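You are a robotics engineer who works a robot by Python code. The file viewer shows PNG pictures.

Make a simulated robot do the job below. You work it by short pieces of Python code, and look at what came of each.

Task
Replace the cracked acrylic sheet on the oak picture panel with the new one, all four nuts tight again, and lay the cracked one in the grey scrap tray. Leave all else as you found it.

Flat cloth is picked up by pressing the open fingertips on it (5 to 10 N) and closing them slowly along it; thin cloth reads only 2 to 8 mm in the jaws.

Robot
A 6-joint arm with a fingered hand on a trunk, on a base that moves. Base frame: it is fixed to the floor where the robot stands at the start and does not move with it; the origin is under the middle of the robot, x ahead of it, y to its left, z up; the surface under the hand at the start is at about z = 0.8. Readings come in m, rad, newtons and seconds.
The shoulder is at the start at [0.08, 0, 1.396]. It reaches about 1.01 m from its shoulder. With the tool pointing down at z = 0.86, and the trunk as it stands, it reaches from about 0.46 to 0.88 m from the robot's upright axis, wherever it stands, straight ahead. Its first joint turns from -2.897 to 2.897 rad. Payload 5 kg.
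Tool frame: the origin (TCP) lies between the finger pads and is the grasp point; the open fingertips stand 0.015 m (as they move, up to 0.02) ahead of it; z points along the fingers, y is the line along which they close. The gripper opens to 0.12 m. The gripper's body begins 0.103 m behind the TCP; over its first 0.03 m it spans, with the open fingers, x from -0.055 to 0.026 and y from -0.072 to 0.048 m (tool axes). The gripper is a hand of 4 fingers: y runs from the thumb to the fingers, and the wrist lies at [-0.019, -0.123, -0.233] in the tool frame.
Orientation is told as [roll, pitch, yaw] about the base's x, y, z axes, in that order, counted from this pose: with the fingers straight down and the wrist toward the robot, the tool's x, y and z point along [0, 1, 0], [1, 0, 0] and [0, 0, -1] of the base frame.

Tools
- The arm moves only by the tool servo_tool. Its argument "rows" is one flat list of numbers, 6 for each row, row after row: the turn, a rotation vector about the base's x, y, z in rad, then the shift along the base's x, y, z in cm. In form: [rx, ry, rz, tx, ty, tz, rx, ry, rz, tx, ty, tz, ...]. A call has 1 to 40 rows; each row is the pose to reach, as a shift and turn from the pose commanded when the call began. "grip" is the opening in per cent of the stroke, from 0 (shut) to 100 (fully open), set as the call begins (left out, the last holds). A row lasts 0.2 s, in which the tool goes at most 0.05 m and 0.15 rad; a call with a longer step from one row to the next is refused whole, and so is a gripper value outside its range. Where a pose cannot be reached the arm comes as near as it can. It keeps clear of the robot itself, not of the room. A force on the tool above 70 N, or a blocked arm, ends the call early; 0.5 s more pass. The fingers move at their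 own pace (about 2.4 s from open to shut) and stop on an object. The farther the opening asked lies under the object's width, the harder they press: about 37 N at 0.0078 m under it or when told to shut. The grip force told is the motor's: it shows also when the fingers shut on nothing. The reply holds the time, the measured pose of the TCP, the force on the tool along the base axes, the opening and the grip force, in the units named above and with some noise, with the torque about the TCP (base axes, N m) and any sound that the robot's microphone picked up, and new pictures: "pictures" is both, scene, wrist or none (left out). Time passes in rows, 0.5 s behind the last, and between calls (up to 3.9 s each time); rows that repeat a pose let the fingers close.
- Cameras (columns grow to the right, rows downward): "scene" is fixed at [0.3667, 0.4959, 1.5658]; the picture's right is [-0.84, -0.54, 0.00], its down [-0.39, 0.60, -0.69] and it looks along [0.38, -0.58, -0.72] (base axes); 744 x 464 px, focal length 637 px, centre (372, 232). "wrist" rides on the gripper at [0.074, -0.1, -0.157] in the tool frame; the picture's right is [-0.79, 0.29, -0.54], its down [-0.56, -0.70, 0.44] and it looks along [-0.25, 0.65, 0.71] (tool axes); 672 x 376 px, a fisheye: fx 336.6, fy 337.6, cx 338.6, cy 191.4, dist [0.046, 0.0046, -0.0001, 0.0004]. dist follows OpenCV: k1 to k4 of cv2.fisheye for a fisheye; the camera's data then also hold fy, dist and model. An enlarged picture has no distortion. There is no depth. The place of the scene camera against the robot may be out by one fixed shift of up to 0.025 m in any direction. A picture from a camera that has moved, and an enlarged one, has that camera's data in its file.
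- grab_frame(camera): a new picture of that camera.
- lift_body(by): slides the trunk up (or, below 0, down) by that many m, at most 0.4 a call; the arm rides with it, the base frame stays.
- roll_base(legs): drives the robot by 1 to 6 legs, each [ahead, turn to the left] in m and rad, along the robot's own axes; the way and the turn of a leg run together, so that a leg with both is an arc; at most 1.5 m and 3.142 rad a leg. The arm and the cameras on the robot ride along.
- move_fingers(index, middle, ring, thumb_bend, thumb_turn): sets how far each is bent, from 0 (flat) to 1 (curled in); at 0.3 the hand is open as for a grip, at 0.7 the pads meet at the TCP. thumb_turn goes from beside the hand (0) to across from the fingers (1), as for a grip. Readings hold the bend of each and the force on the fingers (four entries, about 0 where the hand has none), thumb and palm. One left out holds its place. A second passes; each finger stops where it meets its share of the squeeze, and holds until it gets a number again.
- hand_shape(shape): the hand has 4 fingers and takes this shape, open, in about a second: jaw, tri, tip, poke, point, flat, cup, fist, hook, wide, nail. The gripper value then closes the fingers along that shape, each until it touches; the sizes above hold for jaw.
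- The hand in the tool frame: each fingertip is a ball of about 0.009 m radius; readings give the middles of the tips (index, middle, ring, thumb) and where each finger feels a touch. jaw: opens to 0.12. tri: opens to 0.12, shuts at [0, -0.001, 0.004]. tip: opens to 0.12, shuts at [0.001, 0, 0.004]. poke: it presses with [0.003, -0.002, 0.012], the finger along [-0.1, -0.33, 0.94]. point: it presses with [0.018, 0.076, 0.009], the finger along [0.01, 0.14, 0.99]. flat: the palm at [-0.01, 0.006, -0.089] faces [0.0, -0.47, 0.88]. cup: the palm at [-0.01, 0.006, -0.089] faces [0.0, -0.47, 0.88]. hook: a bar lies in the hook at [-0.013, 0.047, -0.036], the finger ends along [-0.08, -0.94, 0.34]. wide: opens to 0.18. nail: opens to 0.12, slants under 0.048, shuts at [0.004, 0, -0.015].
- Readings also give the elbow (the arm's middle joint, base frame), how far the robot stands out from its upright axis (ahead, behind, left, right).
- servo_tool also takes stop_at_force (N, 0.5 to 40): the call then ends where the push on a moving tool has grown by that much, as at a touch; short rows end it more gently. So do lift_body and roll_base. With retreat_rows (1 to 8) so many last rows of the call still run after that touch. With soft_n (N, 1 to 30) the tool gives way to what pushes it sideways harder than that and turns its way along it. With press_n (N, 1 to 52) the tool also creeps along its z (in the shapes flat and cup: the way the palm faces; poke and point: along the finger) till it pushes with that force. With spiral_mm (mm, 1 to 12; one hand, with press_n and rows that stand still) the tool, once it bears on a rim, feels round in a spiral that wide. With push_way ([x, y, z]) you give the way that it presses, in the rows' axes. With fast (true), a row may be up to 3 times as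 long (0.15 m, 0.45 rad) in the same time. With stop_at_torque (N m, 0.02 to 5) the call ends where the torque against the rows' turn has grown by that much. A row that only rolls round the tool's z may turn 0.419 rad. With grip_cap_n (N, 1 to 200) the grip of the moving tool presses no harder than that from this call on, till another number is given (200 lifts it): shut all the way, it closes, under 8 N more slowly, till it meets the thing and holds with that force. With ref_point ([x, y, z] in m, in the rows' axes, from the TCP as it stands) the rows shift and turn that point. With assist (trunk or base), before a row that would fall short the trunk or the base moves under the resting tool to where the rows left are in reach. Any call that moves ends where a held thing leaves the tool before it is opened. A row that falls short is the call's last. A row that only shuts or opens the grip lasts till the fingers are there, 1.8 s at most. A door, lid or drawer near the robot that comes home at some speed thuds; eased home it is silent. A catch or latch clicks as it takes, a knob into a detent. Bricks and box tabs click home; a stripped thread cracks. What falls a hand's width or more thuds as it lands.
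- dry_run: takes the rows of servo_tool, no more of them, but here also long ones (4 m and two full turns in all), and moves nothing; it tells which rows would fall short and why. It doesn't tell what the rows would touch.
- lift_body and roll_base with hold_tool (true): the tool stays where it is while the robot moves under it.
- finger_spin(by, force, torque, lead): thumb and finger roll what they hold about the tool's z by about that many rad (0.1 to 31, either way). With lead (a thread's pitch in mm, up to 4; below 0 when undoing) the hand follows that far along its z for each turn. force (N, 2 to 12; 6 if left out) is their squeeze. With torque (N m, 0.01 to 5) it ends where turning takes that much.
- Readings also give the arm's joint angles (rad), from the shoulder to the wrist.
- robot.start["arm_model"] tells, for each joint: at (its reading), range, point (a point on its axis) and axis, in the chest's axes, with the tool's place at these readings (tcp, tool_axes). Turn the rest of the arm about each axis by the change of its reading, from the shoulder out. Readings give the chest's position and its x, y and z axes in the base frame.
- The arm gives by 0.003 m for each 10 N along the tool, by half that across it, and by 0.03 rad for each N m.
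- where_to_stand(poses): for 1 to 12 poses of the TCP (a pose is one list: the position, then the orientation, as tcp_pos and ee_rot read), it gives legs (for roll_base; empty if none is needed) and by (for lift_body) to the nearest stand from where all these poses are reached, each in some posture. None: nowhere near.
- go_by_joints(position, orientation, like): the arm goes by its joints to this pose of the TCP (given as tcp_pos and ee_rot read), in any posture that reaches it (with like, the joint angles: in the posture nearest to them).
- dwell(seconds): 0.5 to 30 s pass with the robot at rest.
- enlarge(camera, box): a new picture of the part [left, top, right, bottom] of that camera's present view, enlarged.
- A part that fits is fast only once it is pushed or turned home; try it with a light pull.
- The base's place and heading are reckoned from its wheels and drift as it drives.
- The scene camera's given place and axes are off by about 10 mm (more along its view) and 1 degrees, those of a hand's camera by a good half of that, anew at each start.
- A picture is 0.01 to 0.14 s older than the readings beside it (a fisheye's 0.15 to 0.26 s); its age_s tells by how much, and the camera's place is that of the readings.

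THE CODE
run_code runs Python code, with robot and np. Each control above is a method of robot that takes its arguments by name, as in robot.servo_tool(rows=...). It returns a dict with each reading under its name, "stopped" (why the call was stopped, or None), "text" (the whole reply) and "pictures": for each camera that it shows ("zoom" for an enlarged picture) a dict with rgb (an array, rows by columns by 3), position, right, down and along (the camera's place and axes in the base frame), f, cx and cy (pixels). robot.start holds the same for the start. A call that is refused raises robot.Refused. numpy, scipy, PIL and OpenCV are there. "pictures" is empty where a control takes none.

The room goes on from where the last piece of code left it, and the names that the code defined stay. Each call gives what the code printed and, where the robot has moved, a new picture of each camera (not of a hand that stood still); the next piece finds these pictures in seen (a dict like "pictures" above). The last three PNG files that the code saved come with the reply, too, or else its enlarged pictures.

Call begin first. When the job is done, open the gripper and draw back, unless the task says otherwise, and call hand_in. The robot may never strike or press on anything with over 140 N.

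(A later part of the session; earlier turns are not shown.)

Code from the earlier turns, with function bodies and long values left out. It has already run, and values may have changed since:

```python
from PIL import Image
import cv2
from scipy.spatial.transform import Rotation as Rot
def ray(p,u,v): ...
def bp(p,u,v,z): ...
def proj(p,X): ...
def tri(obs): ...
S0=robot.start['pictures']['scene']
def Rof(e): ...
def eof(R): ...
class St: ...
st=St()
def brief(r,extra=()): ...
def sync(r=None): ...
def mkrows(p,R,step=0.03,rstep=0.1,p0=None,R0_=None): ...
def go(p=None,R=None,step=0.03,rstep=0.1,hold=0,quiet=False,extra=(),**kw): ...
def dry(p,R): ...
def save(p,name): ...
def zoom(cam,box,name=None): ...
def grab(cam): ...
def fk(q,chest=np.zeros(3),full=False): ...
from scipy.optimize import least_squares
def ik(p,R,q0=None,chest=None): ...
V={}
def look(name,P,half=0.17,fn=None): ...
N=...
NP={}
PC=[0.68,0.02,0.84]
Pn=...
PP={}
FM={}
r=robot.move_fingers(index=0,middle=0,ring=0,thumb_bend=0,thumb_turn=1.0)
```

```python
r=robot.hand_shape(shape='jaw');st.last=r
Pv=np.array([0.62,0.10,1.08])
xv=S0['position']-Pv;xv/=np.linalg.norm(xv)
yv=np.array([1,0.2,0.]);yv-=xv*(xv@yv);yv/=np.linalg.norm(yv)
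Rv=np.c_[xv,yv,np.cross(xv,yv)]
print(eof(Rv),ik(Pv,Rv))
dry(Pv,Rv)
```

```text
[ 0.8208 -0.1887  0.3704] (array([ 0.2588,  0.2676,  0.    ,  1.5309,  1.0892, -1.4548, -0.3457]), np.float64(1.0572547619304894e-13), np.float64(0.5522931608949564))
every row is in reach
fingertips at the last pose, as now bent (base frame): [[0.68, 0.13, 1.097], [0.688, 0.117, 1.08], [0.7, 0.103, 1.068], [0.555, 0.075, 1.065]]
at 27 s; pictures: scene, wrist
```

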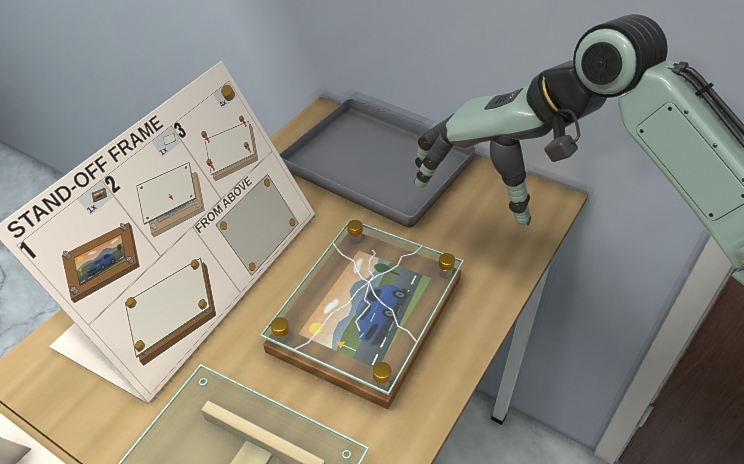

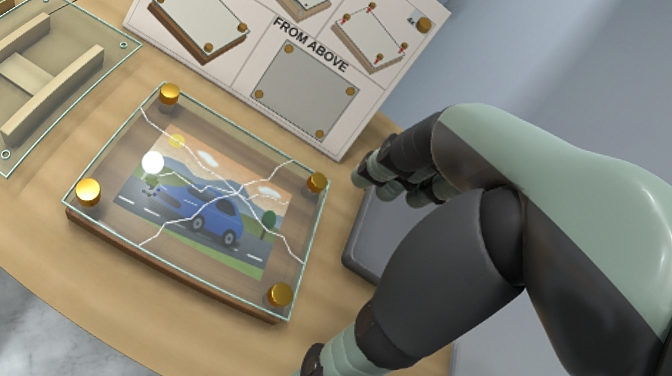

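```python
from PIL import ImageDraw
go(Pv,Rv,hold=1)
def fing(wait=1.0,**k):
    r=robot.move_fingers(**k)
    if wait: r=robot.dwell(seconds=wait)
    st.last=r; return r
def side(label,r):
    c=proj(S0,Pv-0.05*Rv[:,2]); z=zoom('scene',[c[0]-150,c[1]-130,c[0]+150,c[1]+130])
    im=Image.fromarray(z['rgb']);d=ImageDraw.Draw(im);d.text((5,5),label,fill=(255,0,0))
    P=np.array(r['tcp_pos']);R=Rof(r['ee_rot'])
    for t in r['fingertips']:
        u=proj(z,P+R@np.array(t));d.ellipse([u[0]-2,u[1]-2,u[0]+2,u[1]+2],fill=(255,0,0))
    HS[label]=(z,r); print(label,r['bend'],r['fingertips'])
    return im
def mosaic(ims,name,nc=2):
    w,h=ims[0].size;nr=(len(ims)+nc-1)//nc;M=Image.new('RGB',(w*nc,h*nr))
    for i,im in enumerate(ims): M.paste(im,((i%nc)*w,(i//nc)*h))
    M.save(name)
HS={}
ims=[]
ims.append(side('open',st.last))
ims.append(side('f.5 t.5',fing(index=.5,middle=.5,ring=.5,thumb_bend=.5,thumb_turn=1)))
ims.append(side('f.68 t.68',fing(index=.68,middle=.68,ring=.68,thumb_bend=.68)))
fing(index=.3,middle=.3,ring=.3,wait=0)
ims.append(side('f.3 t.8',fing(thumb_bend=.8)))
mosaic(ims,'a.png');ims=[]
ims.append(side('f.3 t.9',fing(thumb_bend=.9)))
ims.append(side('f.3 t1',fing(thumb_bend=1)))
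fing(thumb_bend=.3)
ims.append(side('f.8 t.3',fing(index=.8,middle=.8,ring=.8)))
ims.append(side('f.9 t.3',fing(index=.9,middle=.9,ring=.9)))
mosaic(ims,'b.png')
```

```text
t 29.6 stop None pos [0.621, 0.097, 1.081] rot [0.82, -0.195, 0.366] F [0.5, -0.3, 0.3] T [0.0, -0.03, 0.01] w 0.1139 g 0.0 ff [0.1, 0.0, 0.0, 0.0, 0.0, 0.0]
   | joints allow a turn about the tool's z of: [1.571, -1.396]
open [0.31, 0.3, 0.3, 0.33, 0.97] [[0.0082, 0.0669, 0.0049], [-0.0145, 0.0687, 0.0039], [-0.0341, 0.0698, -0.0003], [-0.0001, -0.0695, 0.0018]]
f.5 t.5 [0.5, 0.5, 0.5, 0.5, 1.0] [[0.0087, 0.0385, 0.0058], [-0.0146, 0.0388, 0.0033], [-0.0361, 0.0389, -0.0003], [0.0004, -0.0398, 0.0033]]
f.68 t.68 [0.68, 0.68, 0.68, 0.69, 1.0] [[0.0075, 0.0112, 0.0055], [-0.0141, 0.0128, 0.0042], [-0.0359, 0.0126, 0.0008], [0.0, -0.0126, 0.0033]]
f.3 t.8 [0.3, 0.3, 0.3, 0.82, 1.0] [[0.0078, 0.0682, 0.004], [-0.014, 0.069, 0.0054], [-0.0359, 0.0696, 0.0012], [0.0047, 0.011, -0.0059]]
f.3 t.9 [0.3, 0.3, 0.3, 1.0, 0.57] [[0.0078, 0.0682, 0.004], [-0.014, 0.069, 0.0054], [-0.0359, 0.0696, 0.0012], [0.0297, 0.0254, -0.0178]]
f.3 t1 [0.3, 0.3, 0.3, 1.0, 0.37] [[0.0078, 0.0682, 0.004], [-0.014, 0.069, 0.0054], [-0.0359, 0.0696, 0.0012], [0.0378, 0.0442, -0.0467]]
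f.8 t.3 [0.75, 0.8, 0.8, 0.33, 0.98] [[0.0069, -0.0042, -0.0038], [-0.0114, -0.0108, -0.0188], [-0.0319, -0.0131, -0.0236], [0.0003, -0.071, 0.0022]]
f.9 t.3 [0.89, 0.9, 0.9, 0.33, 0.98] [[0.0058, -0.0186, -0.0434], [-0.0114, -0.0171, -0.0458], [-0.0309, -0.0202, -0.0505], [0.0003, -0.071, 0.0022]]
at 49 s; pictures: scene, wrist, a.png, b.png
```

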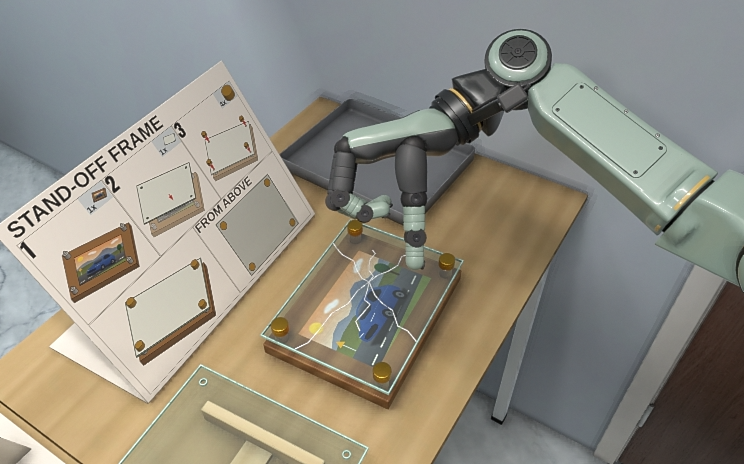

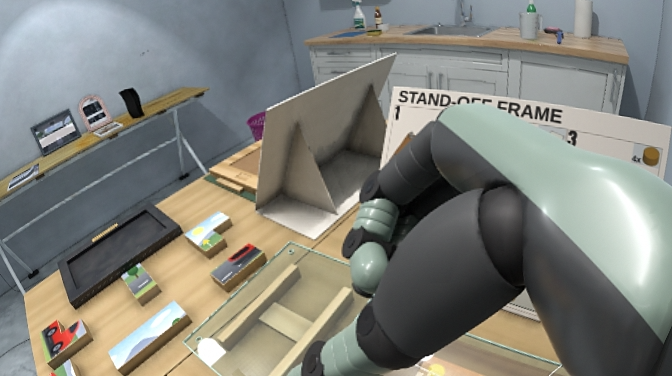

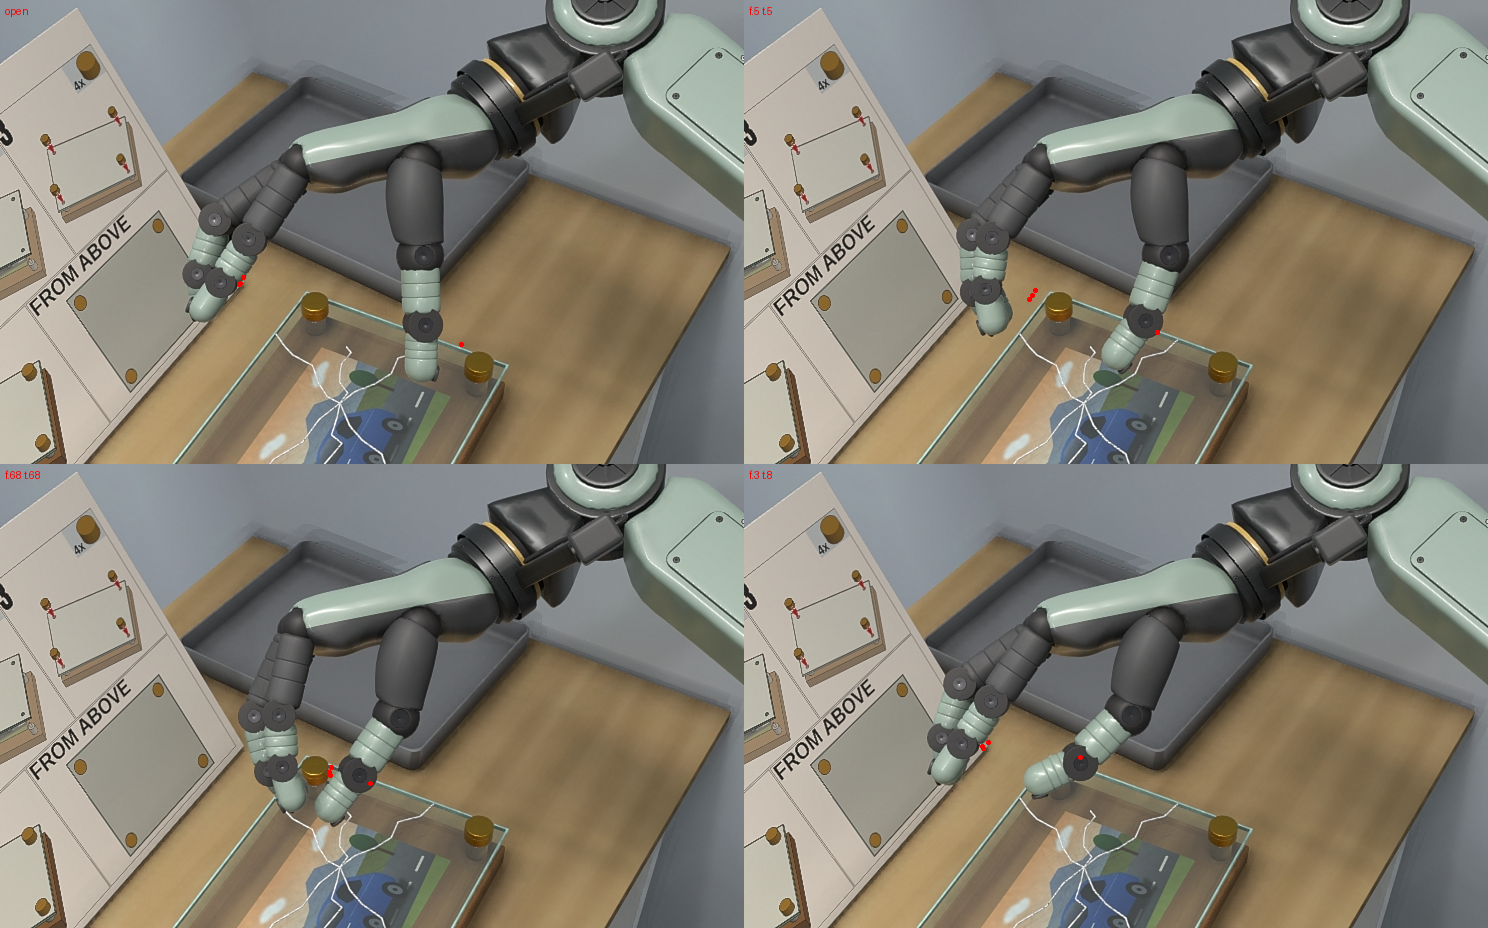

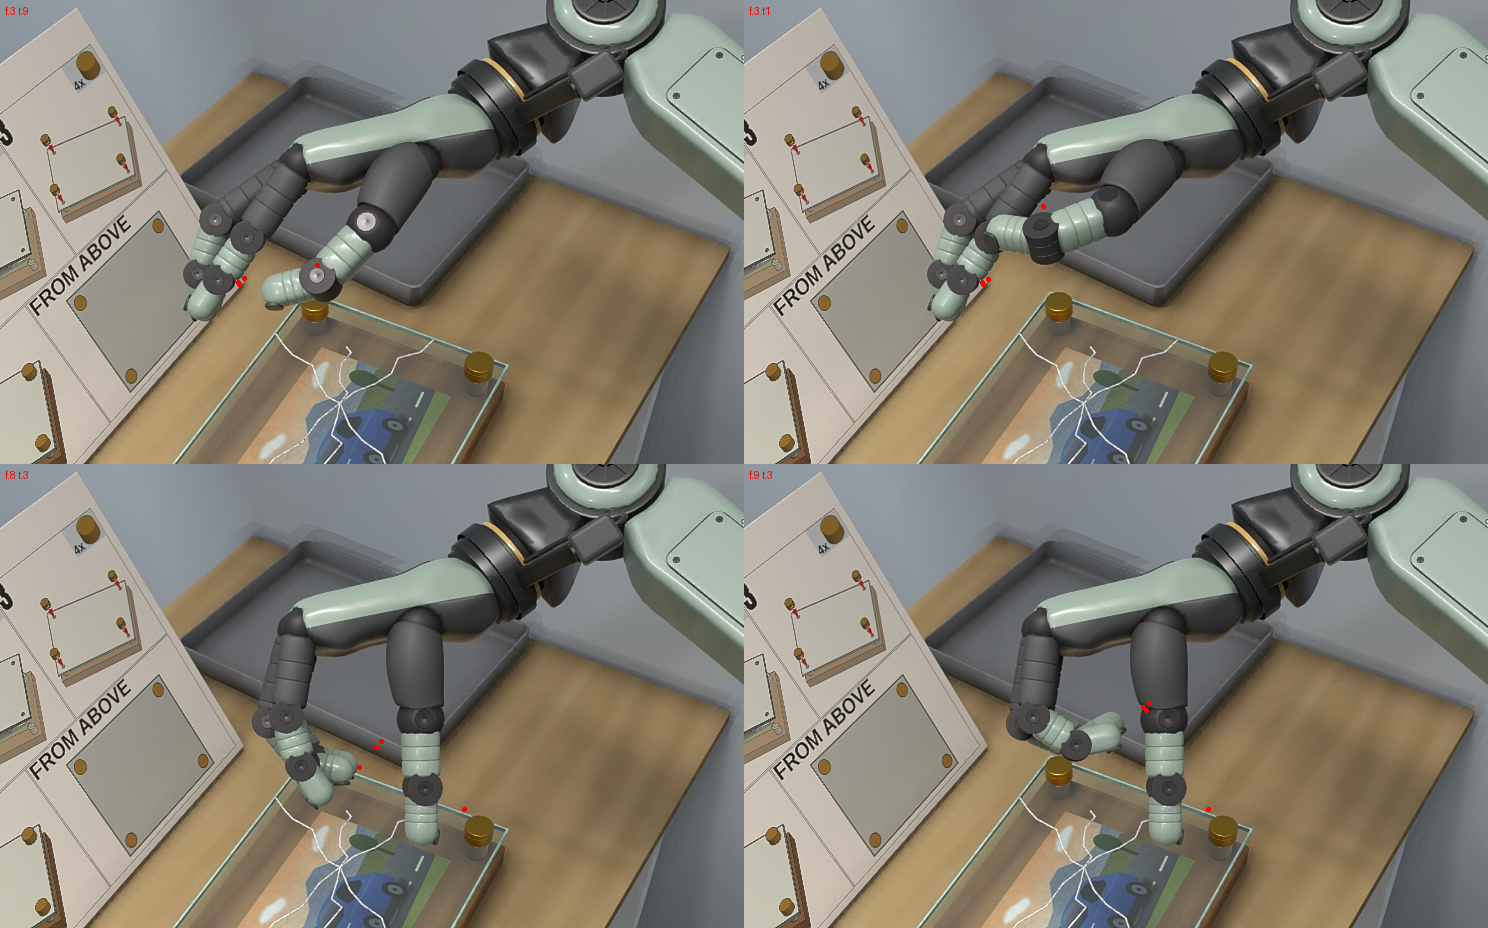

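```python
def grip(g,n=6,quiet=True,**kw):
    r=robot.servo_tool(rows=[0.]*6*n,grip=g,**kw);st.last=r
    if not quiet or r['stopped']: brief(r,('fingertips','bend'))
    return r
ims=[]
robot.hand_shape(shape='tip');ims.append(side('tip30',grip(30,10)))
robot.hand_shape(shape='nail');ims.append(side('nail22',grip(22,10)))
robot.hand_shape(shape='hook');ims.append(side('hook',grip(100,6)))
robot.hand_shape(shape='tri');ims.append(side('tri22',grip(22,10)))
mosaic(ims,'a.png');ims=[]
robot.hand_shape(shape='wide');ims.append(side('wide100',grip(100,10)))
ims.append(side('wide15',grip(15,12)))
robot.hand_shape(shape='jaw');ims.append(side('jaw25',grip(25,12)))
ims.append(side('jaw5',grip(5,8)))
mosaic(ims,'b.png')
print(st.last['text'])
```

```text
tip30 [0.58, 0.93, 0.95, 0.58, 1.0] [[0.0015, 0.0264, 0.0054], [-0.012, -0.0037, -0.0547], [-0.0332, -0.0089, -0.0652], [-0.0002, -0.028, 0.0033]]
nail22 [0.72, 0.93, 0.95, 0.48, 1.0] [[0.0036, 0.022, -0.0144], [-0.0129, -0.0035, -0.0551], [-0.0332, -0.0087, -0.0652], [0.0032, -0.0217, -0.0158]]
hook [0.59, 0.51, 0.58, 0.76, 0.13] [[0.0108, 0.0398, -0.0189], [-0.0122, 0.045, -0.0117], [-0.0366, 0.0379, -0.019], [0.0598, 0.0581, -0.0496]]
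tri22 [0.61, 0.61, 0.95, 0.62, 1.0] [[0.0113, 0.0222, 0.0053], [-0.0106, 0.0214, 0.0048], [-0.0331, -0.0078, -0.0651], [-0.0001, -0.0226, 0.0038]]
wide100 [0.14, 0.16, 0.13, 0.0, 1.0] [[0.0079, 0.0989, -0.0195], [-0.0138, 0.0995, -0.017], [-0.0362, 0.0991, -0.0225], [-0.0001, -0.1003, -0.0192]]
wide15 [0.61, 0.61, 0.61, 0.61, 1.0] [[0.007, 0.0223, 0.006], [-0.0145, 0.0218, 0.0052], [-0.0354, 0.0239, 0.0], [-0.0002, -0.0245, 0.005]]
jaw25 [0.6, 0.6, 0.6, 0.6, 1.0] [[0.007, 0.0244, 0.0042], [-0.0138, 0.0245, 0.0053], [-0.0346, 0.0248, -0.0003], [0.0003, -0.0257, 0.004]]
jaw5 [0.68, 0.68, 0.68, 0.68, 1.0] [[0.0074, 0.012, 0.005], [-0.0139, 0.0125, 0.005], [-0.0354, 0.0124, -0.0001], [0.0004, -0.0127, 0.0035]]
t: 82.2
tcp_pos: [0.621, 0.0966, 1.0812]
ee_rot: [0.82, -0.194, 0.365]
ft_force: [0.0, -1.0, 0.4]
mean force: [0.08, 0.0, -0.06]
wrist_torque: [0.03, 0.07, -0.04]
width: 0.0058
grip_force: 0.1
shape: jaw
bend: [0.68, 0.68, 0.68, 0.68, 1.0]
finger forces: [0.0, 0.0, 0.0, 0.0, 0.1, 0.0]
fingertips: [[0.0074, 0.012, 0.005], [-0.0139, 0.0125, 0.005], [-0.0354, 0.0124, -0.0001], [0.0004, -0.0127, 0.0035]]
joint angles: [0.267, 0.264, 0.0, 1.536, 1.093, -1.456, -0.349]
elbow: [0.2201, -0.0376, 1.1597]
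joints allow a turn about the tool's z of: [1.571, -1.396]
trunk travel left (down, up): [-0.825, 0.015]
robot x, y, heading: [-0.0015, 0.0043, -0.003]
stands out: [0.695, 0.296, 0.338, 0.338]
chest position: [0.0005, 0.0002, 1.5423]
chest axes: [[1.0, 0.0, -0.0001], [0.0, 1.0, 0.0], [0.0001, 0.0, 1.0]]
at 82 s; pictures: scene, wrist, a.png, b.png
```

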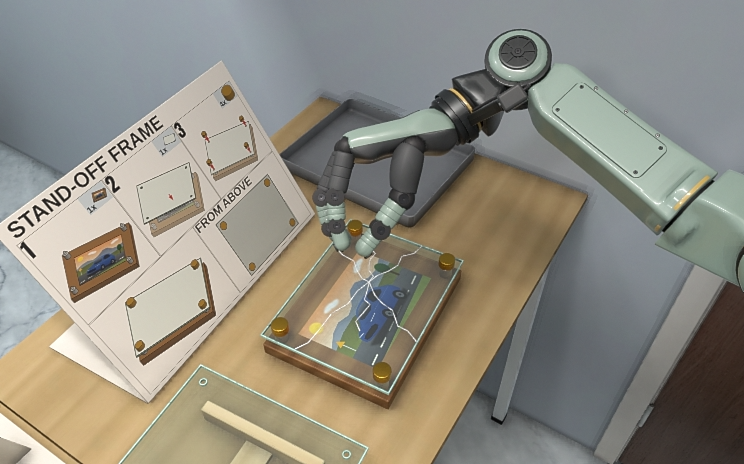

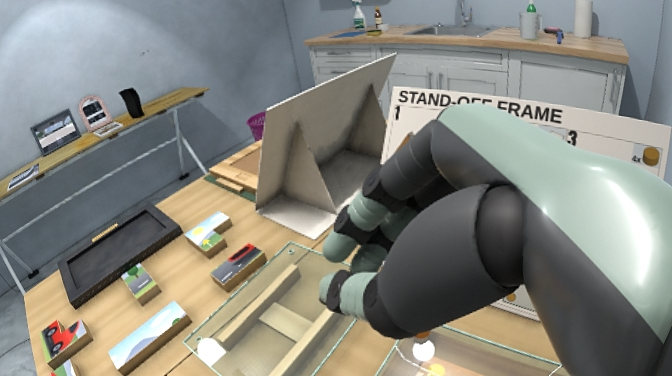

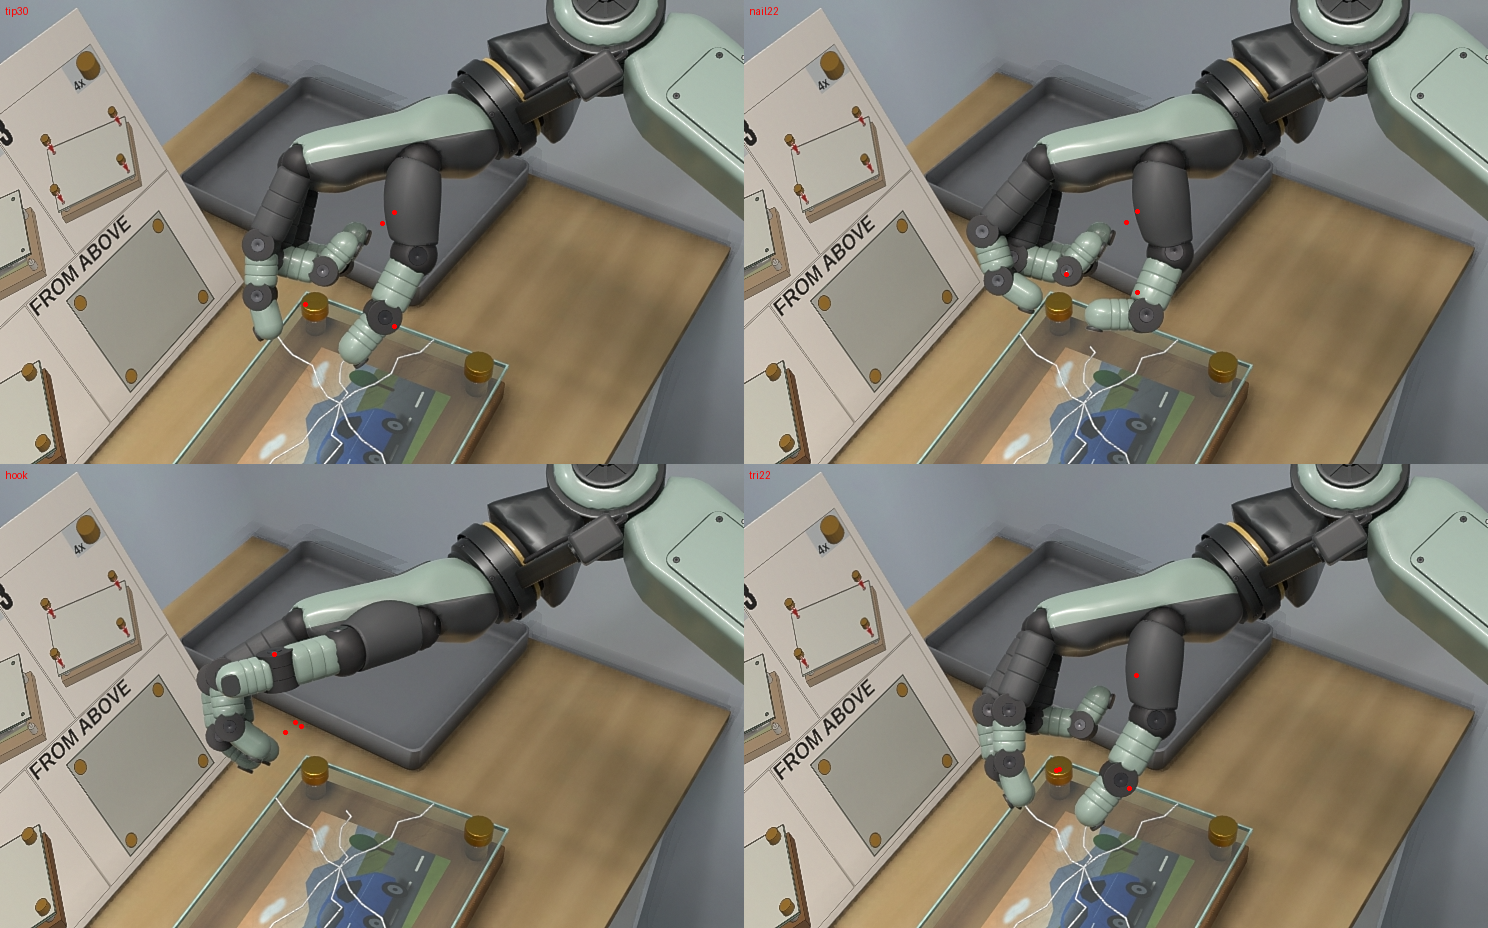

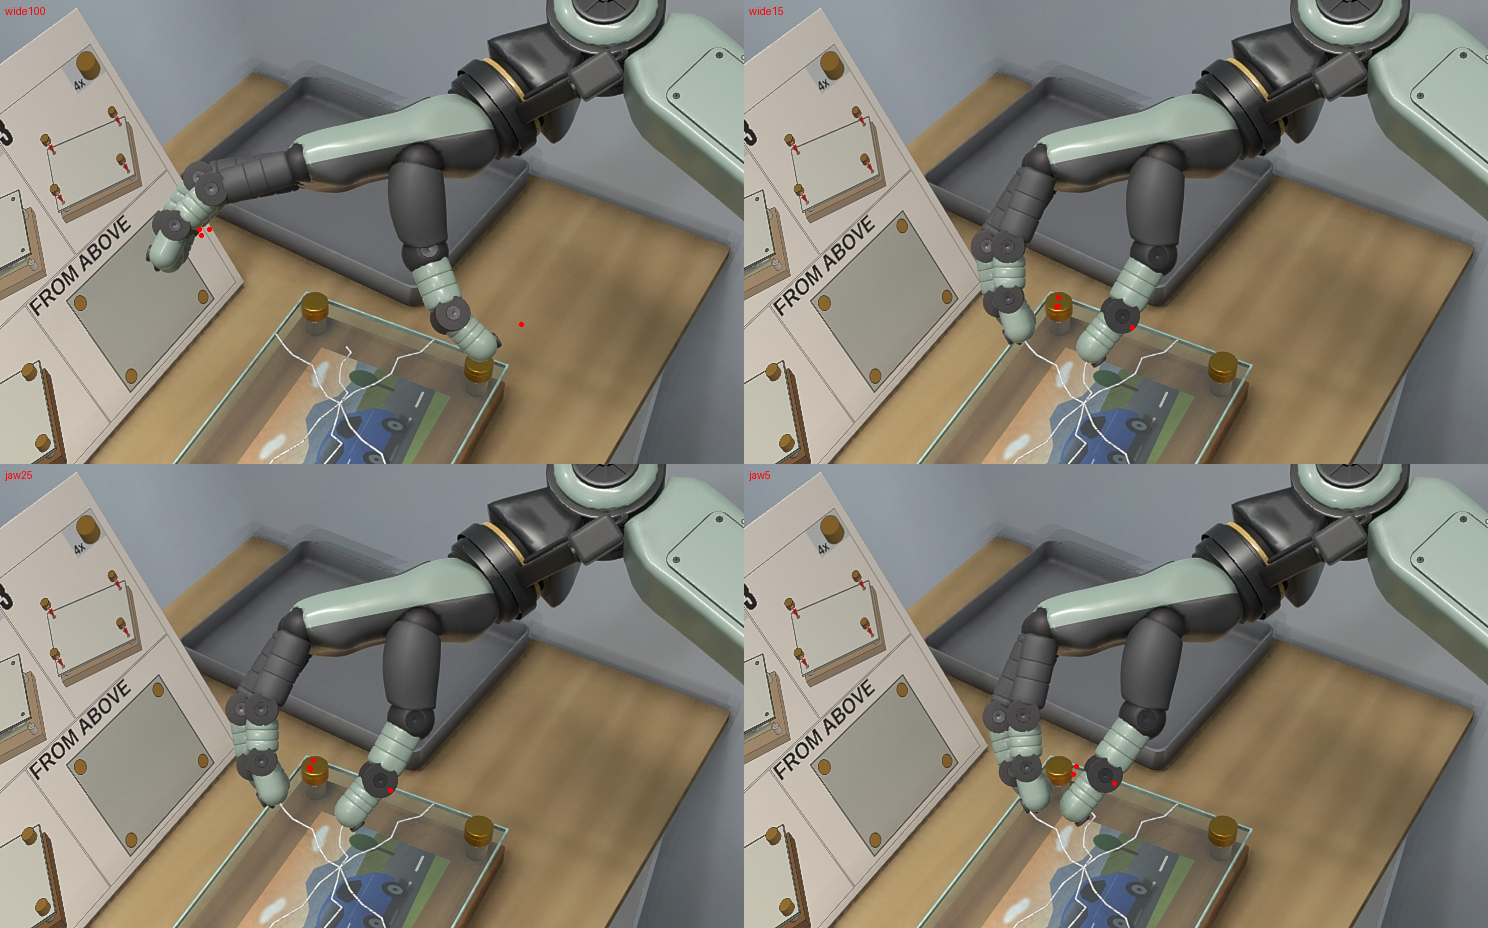

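```python
grip(100,2)
def rest(n=3):
    rs=[robot.dwell(seconds=0.5) for i in range(n)]
    st.last=rs[-1]; return np.mean([r['tcp_pos'] for r in rs],0),np.mean([r['ee_rot'] for r in rs],0)
for P,e in (([0.72,-0.12,1.10],[0,0,0.7]),([0.50,-0.05,1.05],[0,0,-0.7]),([0.50,0.08,1.02],[0,0,-1.3])):
    print(ik(np.array(P),Rof(e)))
go([0.62,-0.05,1.10],Rof([0,0,0]),quiet=True)
go([0.74,-0.14,1.08],Rof([0,0,0.6]),hold=2); look('p4',PC,fn='a.png')
go([0.50,-0.05,1.05],Rof([0,0,-0.7]),hold=2); look('p5',PC,fn='b.png')
go([0.48,0.08,1.02],Rof([0,0,-1.3]),hold=2); look('p6',PC,fn='c.png')
```

```text
(array([ 0.3662,  0.6263,  0.    ,  1.348 ,  0.5552, -1.6168, -0.9373]), np.float64(1.3853851448642347e-11), np.float64(0.39037918469788946))
(array([-0.0456, -0.0809,  0.    ,  2.2173, -0.4214, -1.6256,  0.6108]), np.float64(3.125831445844173e-10), np.float64(0.3483212370059636))
(array([-0.4786,  0.1158,  0.    ,  1.88  , -0.7156, -2.0071,  1.4608]), np.float64(0.00896195764741949), np.float64(4.440892098500626e-16))
t 89.3 stop None pos [0.741, -0.1434, 1.0793] rot [0.007, -0.01, 0.6] F [-0.8, -0.7, 0.3] T [-0.02, 0.01, 0.0] w 0.1184 g 0.1 ff [0.0, 0.1, 0.1, 0.0, 0.1, 0.0]
   | mean force: [0.31, 0.0, -0.21]
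   | joints allow a turn about the tool's z of: [2.618, -0.698]
t 92.7 stop None pos [0.4999, -0.0528, 1.0489] rot [0.005, -0.008, -0.699] F [-0.6, -0.4, -0.1] T [0.03, 0.03, 0.0] w 0.1184 g 0.1 ff [0.1, 0.0, 0.1, 0.0, 0.1, 0.0]
   | mean force: [-0.36, -0.04, 0.05]
   | joints allow a turn about the tool's z of: [0.698, -1.92]
t 94.4 stop None pos [0.4816, 0.0668, 1.0224] rot [0.007, -0.006, -1.247] F [-0.1, 0.2, 0.5] T [0.0, -0.01, -0.01] w 0.1184 g 0.1 ff [0.0, 0.0, 0.0, 0.1, 0.0, 0.0]
   | out of reach, approached as far as the arm can: row 6 (row 6: joint 5 at its end (1 is at the shoulder); short by 0.011 m and 0.052 rad)
   | joints allow a turn about the tool's z of: [0.0, -2.793]
at 94 s; pictures: scene, wrist, a.png, b.png, c.png
```

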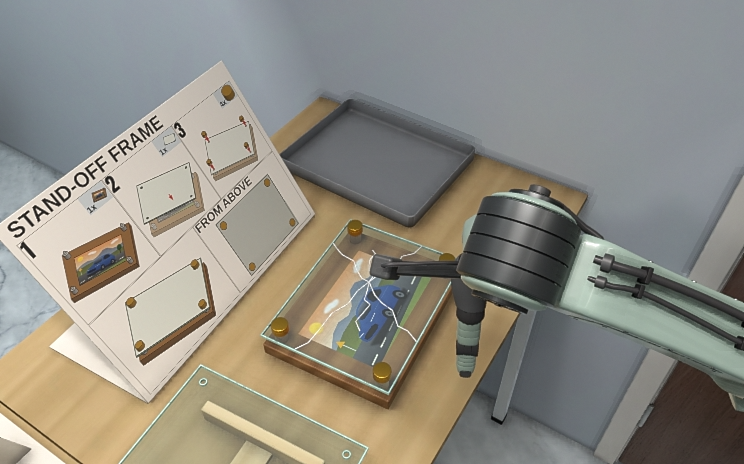

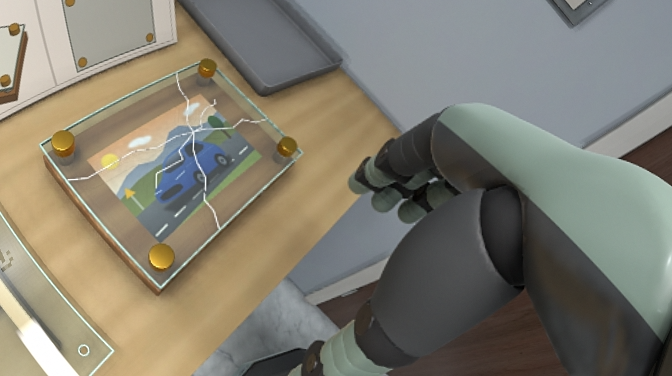

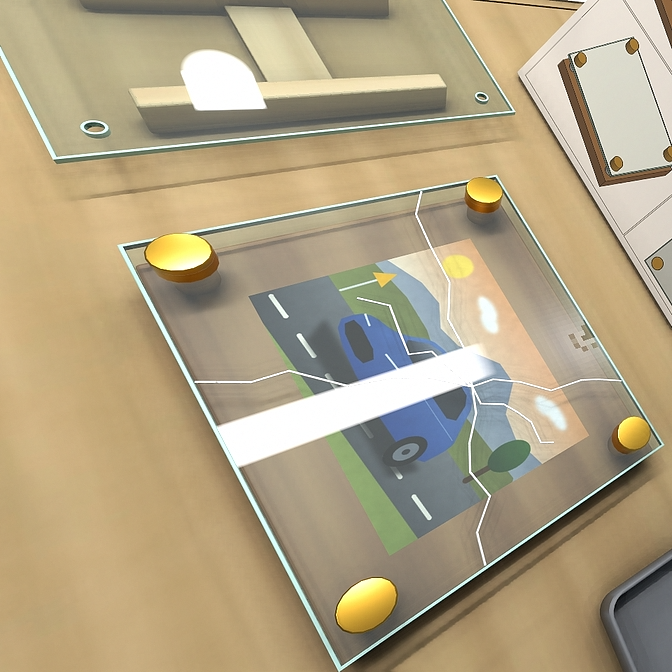

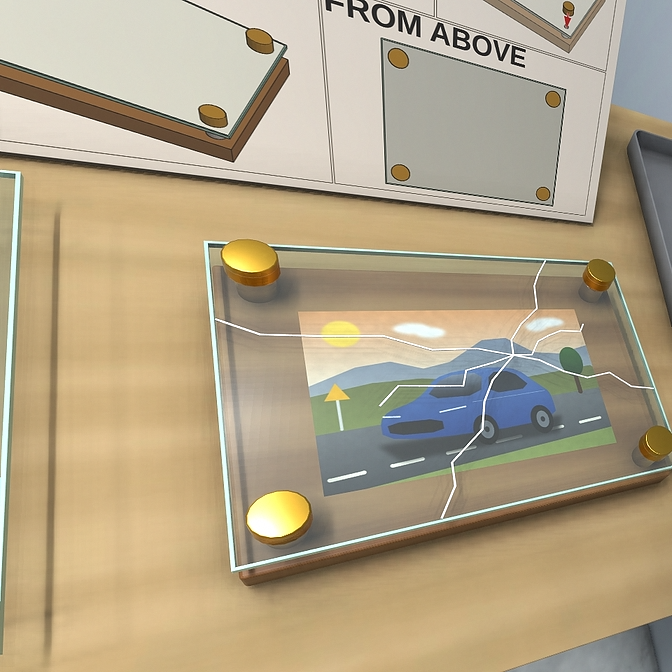

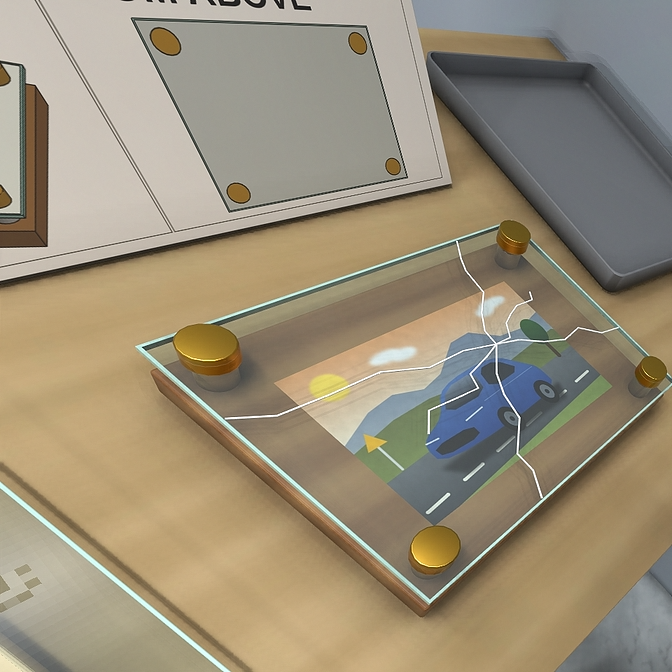

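```python
sync()
OBS=[]
for k,o in N.items():
    for i in range(3): OBS.append((V['n%d'%(i+1)],'w','N'+k,o[i]))
for k,o in Pn.items():
    if k[0]=='p':continue
    for i in range(3):
        if o[i]: OBS.append((V['p%d'%(i+1)],'w','P'+k,o[i]))
more={'p4':{'PnNL':(178.5,251),'PnFL':(484.5,190),'PnFR':(633.5,433),'PnNR':(366.5,603.5),'PcNL':(118,245),'PcFL':(497,175),'PcFR':(663,446),'NhNR':(94.5,127),'NhFR':(481.5,97),'NcNR':(54,158),'NcFR':(514,112)},
'p5':{'PnFL':(249,256),'PnFR':(600,270),'PnNL':(279,514),'PnNR':(657,440),'PcFL':(204,241),'PcNL':(231,571),'NcFR':(21,171)},
'p6':{'PnFL':(205,343),'PnFR':(514,231.5),'PnNL':(435.5,547),'PnNR':(652.5,368),'PcFL':(135,347),'PcNL':(429,603)},
'p2':{'NhFR':(259,97),'NcFR':(310,102)},'p3':{'NhFR':(257,110),'NcFR':(306,123)},'p1':{'NhFR':(186.5,12.5),'NcFR':(237,11)}}
for v,d in more.items():
    for k,uv in d.items(): OBS.append((V[v],'w',k,uv))
def szoom(cxf,cyf,s):
    p={k:S0[k] for k in ('position','right','down','along')};p['f']=637.4*s;p['cx']=372+(372-cxf)*s;p['cy']=232+(232-cyf)*s;return p
sb=szoom(360,310,464/220);sc=dict(sb,f=1580.8,cx=674.6,cy=-111.4)
for k,uv in {'PnFR':(361.5,53),'PnNR':(555,124),'PnNL':(418,358),'PnFL':(202,261),'PcNR':(590,128),'PcNL':(433,406),'PcFL':(163,284),'PcFR':(352,41)}.items(): OBS.append((sb,'s',k,uv))
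for k,uv in {'NcFR':(250,218),'NcNR':(665,424),'NhFR':(256,260),'NhNR':(611.5,440)}.items(): OBS.append((sc,'s',k,uv))
for lab,i,uv in (('tip30',0,(267,324)),('tip30',3,(353,349)),('wide100',3,(483,346)),('wide100',0,(164,257)),('open',3,(421,365))):
    z,r=HS[lab];OBS.append((z,'s',np.array(r['tcp_pos'])+Rof(r['ee_rot'])@np.array(r['fingertips'][i]),uv))
def corr(p,c):
    M=np.c_[p['right'],p['down'],p['along']];q=dict(p);M2=M@Rot.from_rotvec(c[3:]).as_matrix()
    q['position']=np.array(p['position'])+M@c[:3];q['right'],q['down'],q['along']=M2.T;q['ok']=True;return q
def Rz(a): return Rot.from_rotvec([0,0,a]).as_matrix()
def mpt(k,x):
    if not isinstance(k,str): return k
    sx=1 if k[2]=='F' else -1;sy=1 if k[3]=='L' else -1
    if k[0]=='P':
        l=[.08*sx,.11*sy,x[3]] if k[1]=='n' else [.1*sx,.13*sy,x[4]]
        return Rz(x[2])@l+[x[0],x[1],0]
    l=[.11*sx,.08*sy,x[8]] if k[1]=='h' else [.13*sx,.1*sy,x[8]]
    return Rz(x[7])@l+[x[5],x[6],0]
def res(x):
    out=[]
    for p,c,k,uv in OBS:
        q=corr(p,x[9:15] if c=='w' else x[15:21]);X=mpt(k,x)
        out+=list((proj(q,X)-uv)*np.linalg.norm(X-q['position'])/q['f']*1000)
    return np.r_[out,x[9:12]/0.006,x[12:15]/0.012,x[15:18]/0.03,x[18:21]/0.03]
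x0=np.r_[0.67,-0.01,0.1,0.855,0.843,0.665,0.293,0.095,0.834,np.zeros(12)]
s=least_squares(res,x0,loss='soft_l1');X=s.x;print(X,np.sqrt(np.mean(s.fun**2)))
e=s.fun[:-12].reshape(-1,2)
for p in {id(o[0]):o[0] for o in OBS}.values():
    ii=[i for i,o in enumerate(OBS) if o[0] is p];print(len(ii),e[ii].mean(0),e[ii].std(0))
print(np.sqrt(np.diag(np.linalg.inv(s.jac.T@s.jac))))
CW=X[9:15].copy();CS=X[15:21].copy()
NUT={k:mpt('Pn'+k,X) for k in ('NL','NR','FL','FR')};print(NUT)
```

```text
[ 0.6729 -0.0052  0.0909  0.8592  0.8463  0.6683  0.2972  0.0878  0.8328 -0.0016 -0.0053  0.0015 -0.0019  0.0001  0.0062  0.0248 -0.0073 -0.015
  0.0092 -0.0018  0.0084] 1.2022347300028848
8 [-0.0697 -0.4214] [0.4652 0.2206]
8 [0.0301 3.8267] [0.4866 0.5556]
8 [ 0.4446 -0.0114] [0.6586 0.6386]
10 [0.4408 0.7791] [0.8117 0.4401]
9 [0.7071 1.6539] [0.9325 0.6661]
9 [-0.5497 -0.9717] [1.1456 0.7059]
11 [-0.2735 -1.1551] [0.6679 0.7069]
7 [-0.2989 -0.954 ] [1.0617 0.3825]
6 [-0.3696  0.0894] [0.7131 0.5309]
8 [0.0672 0.2679] [0.2946 0.496 ]
4 [-0.1336 -0.4735] [0.2035 0.2274]
2 [1.0425 1.0248] [0.3298 1.2052]
2 [-1.3228 -0.707 ] [0.6936 0.4313]
1 [0.1288 0.3505] [0. 0.]
[0.0002 0.0003 0.0015 0.0023 0.0024 0.0004 0.0003 0.0014 0.0023 0.0014 0.0013 0.0017 0.0012 0.0014 0.0013 0.0023 0.0037 0.0019 0.0052 0.0026 0.0023]
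{'NL': array([0.5832, 0.0971, 0.8592]), 'NR': array([ 0.6032, -0.122 ,  0.8592]), 'FL': array([0.7426, 0.1116, 0.8592]), 'FR': array([ 0.7625, -0.1075,  0.8592])}
at 94 s; pictures: none, as the robot has not moved
```

```python
def fix(p):
    if p.get('ok'): return p
    return corr(p,CS if np.linalg.norm(np.array(p['position'])-S0['position'])<0.03 else CW)
for i in range(5):
    p=grab('wrist');print(p['position'],p['along'],p['right'],p['age_s'])
def projN(p,Xs):
    q=Xs-np.array(p['position']);x,y,z=q@p['right'],q@p['down'],q@p['along']
    if p.get('model')=='fisheye':
        r=np.hypot(x,y)+1e-12;t=np.arctan2(r,z);k=p['dist'];td=t*(1+k[0]*t**2+k[1]*t**4+k[2]*t**6+k[3]*t**8)
        return p['cx']+p['f']*td*x/r,p['cy']+p['fy']*td*y/r
    return p['cx']+p['f']*x/z,p['cy']+p.get('fy',p['f'])*y/z
def rect(p,O,A,B,ar,br,res=0.0003,grid=0.01,lab=2):
    # image: columns along A from ar[0] to ar[1], rows along B from br[0] to br[1]
    p=fix(p);a=np.arange(ar[0],ar[1],res*np.sign(ar[1]-ar[0]));b=np.arange(br[0],br[1],res*np.sign(br[1]-br[0]))
    G=np.array(O)+a[None,:,None]*np.array(A)+b[:,None,None]*np.array(B)
    u,v=projN(p,G);img=cv2.remap(p['rgb'],(u-0.5).astype(np.float32),(v-0.5).astype(np.float32),cv2.INTER_CUBIC)
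    im=Image.fromarray(img)
    if grid:
        d=ImageDraw.Draw(im,'RGBA')
        for i in range(int(np.ceil(min(ar)/grid)),int(np.floor(max(ar)/grid))+1):
            c=abs(i*grid-ar[0])/res;d.line([c,0,c,im.size[1]],fill=(255,0,0,70));
            if i%lab==0:d.text((c+1,1),'%d'%round(i*grid*1000),fill=(255,255,0))
        for i in range(int(np.ceil(min(br)/grid)),int(np.floor(max(br)/grid))+1):
            c=abs(i*grid-br[0])/res;d.line([0,c,im.size[0],c],fill=(255,0,0,70))
            if i%lab==0:d.text((1,c+1),'%d'%round(i*grid*1000),fill=(255,255,0))
    return im
ims=[]
for lab in ('jaw5','jaw25','f.3 t.8','f.8 t.3'):
    z,r=HS[lab];R=Rof(r['ee_rot']);ims.append(rect(z,np.array(r['tcp_pos'])+0.004*R[:,0],R[:,1],R[:,2],(0.09,-0.1),(-0.14,0.03)))
mosaic(ims,'a.png')
```

```text
[0.5198 0.1848 1.1803] [-0.0261 -0.7014 -0.7123] [-0.6618 -0.5219  0.5381] 0.188
[0.5198 0.1848 1.1803] [-0.0261 -0.7014 -0.7123] [-0.6618 -0.5219  0.5381] 0.188
[0.5198 0.1848 1.1803] [-0.0261 -0.7014 -0.7123] [-0.6618 -0.5219  0.5381] 0.188
[0.5198 0.1848 1.1803] [-0.0261 -0.7014 -0.7123] [-0.6618 -0.5219  0.5381] 0.188
[0.5198 0.1848 1.1803] [-0.0261 -0.7014 -0.7123] [-0.6618 -0.5219  0.5381] 0.188
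at 94 s; pictures: a.png
```

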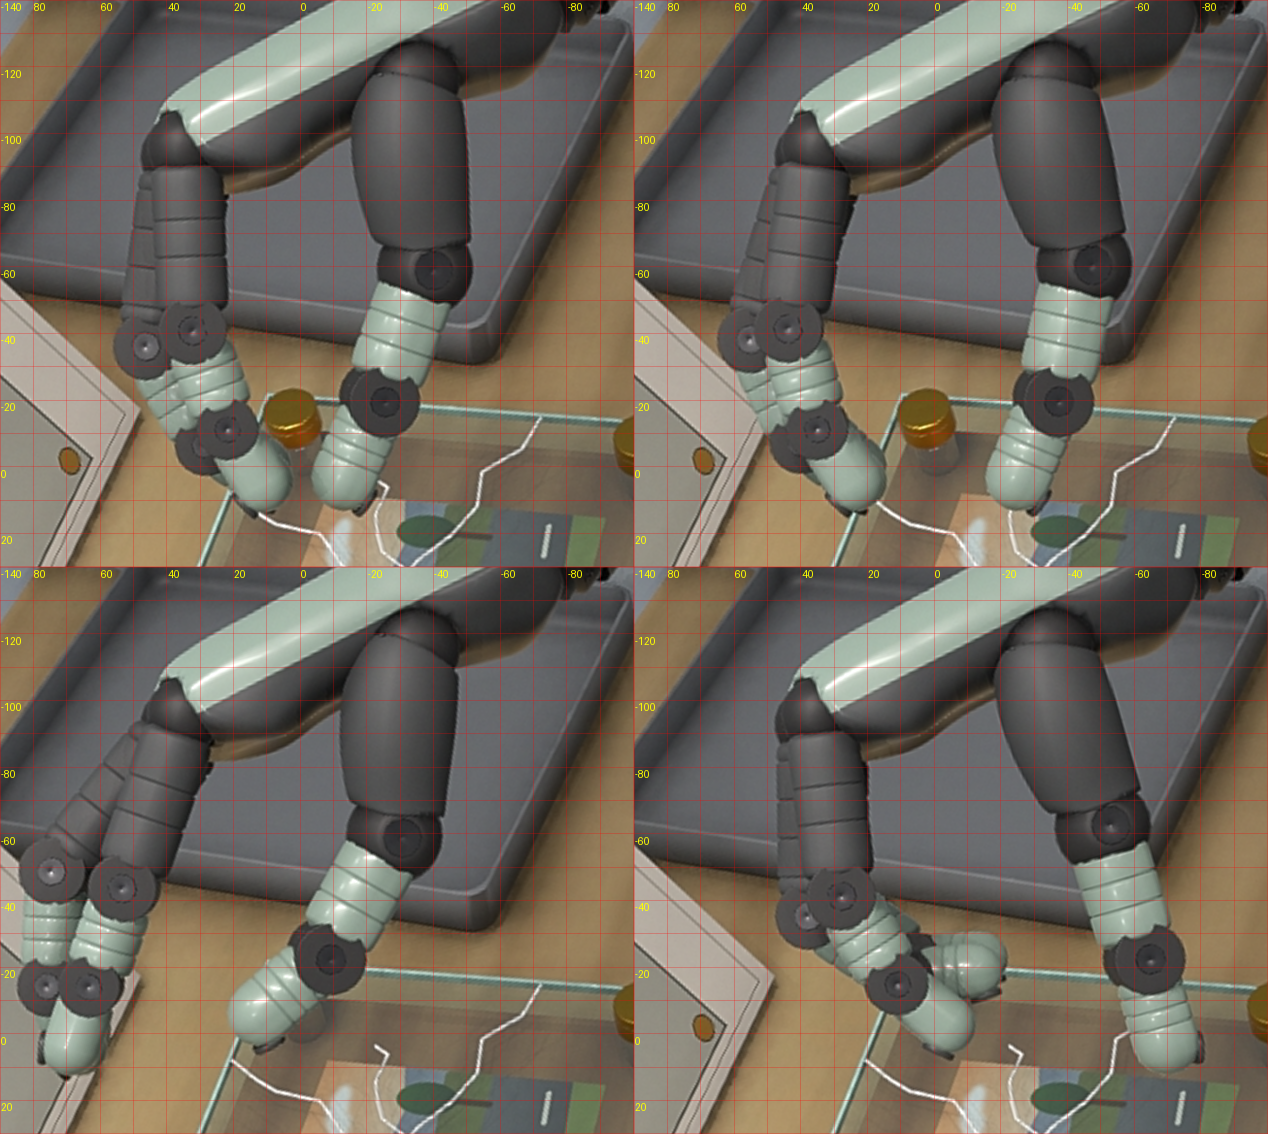

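```python
def top(p,z,xr,yr,res=0.001,grid=0.05,lab=1):
    return rect(p,[0,0,z],[0,1,0],[1,0,0],(yr[1],yr[0]),(xr[1],xr[0]),res,grid,lab)
top(V['n1_full'],0.80,(0.4,1.0),(0.05,0.8),0.0008).save('a.png')
top(S0,0.80,(0.4,1.1),(-0.5,0.35),0.0008).save('b.png')
top(S0,0.82,(0.65,1.05),(-0.5,-0.1),0.0005,0.02).save('c.png')
```

```text
at 94 s; pictures: a.png, b.png, c.png
```

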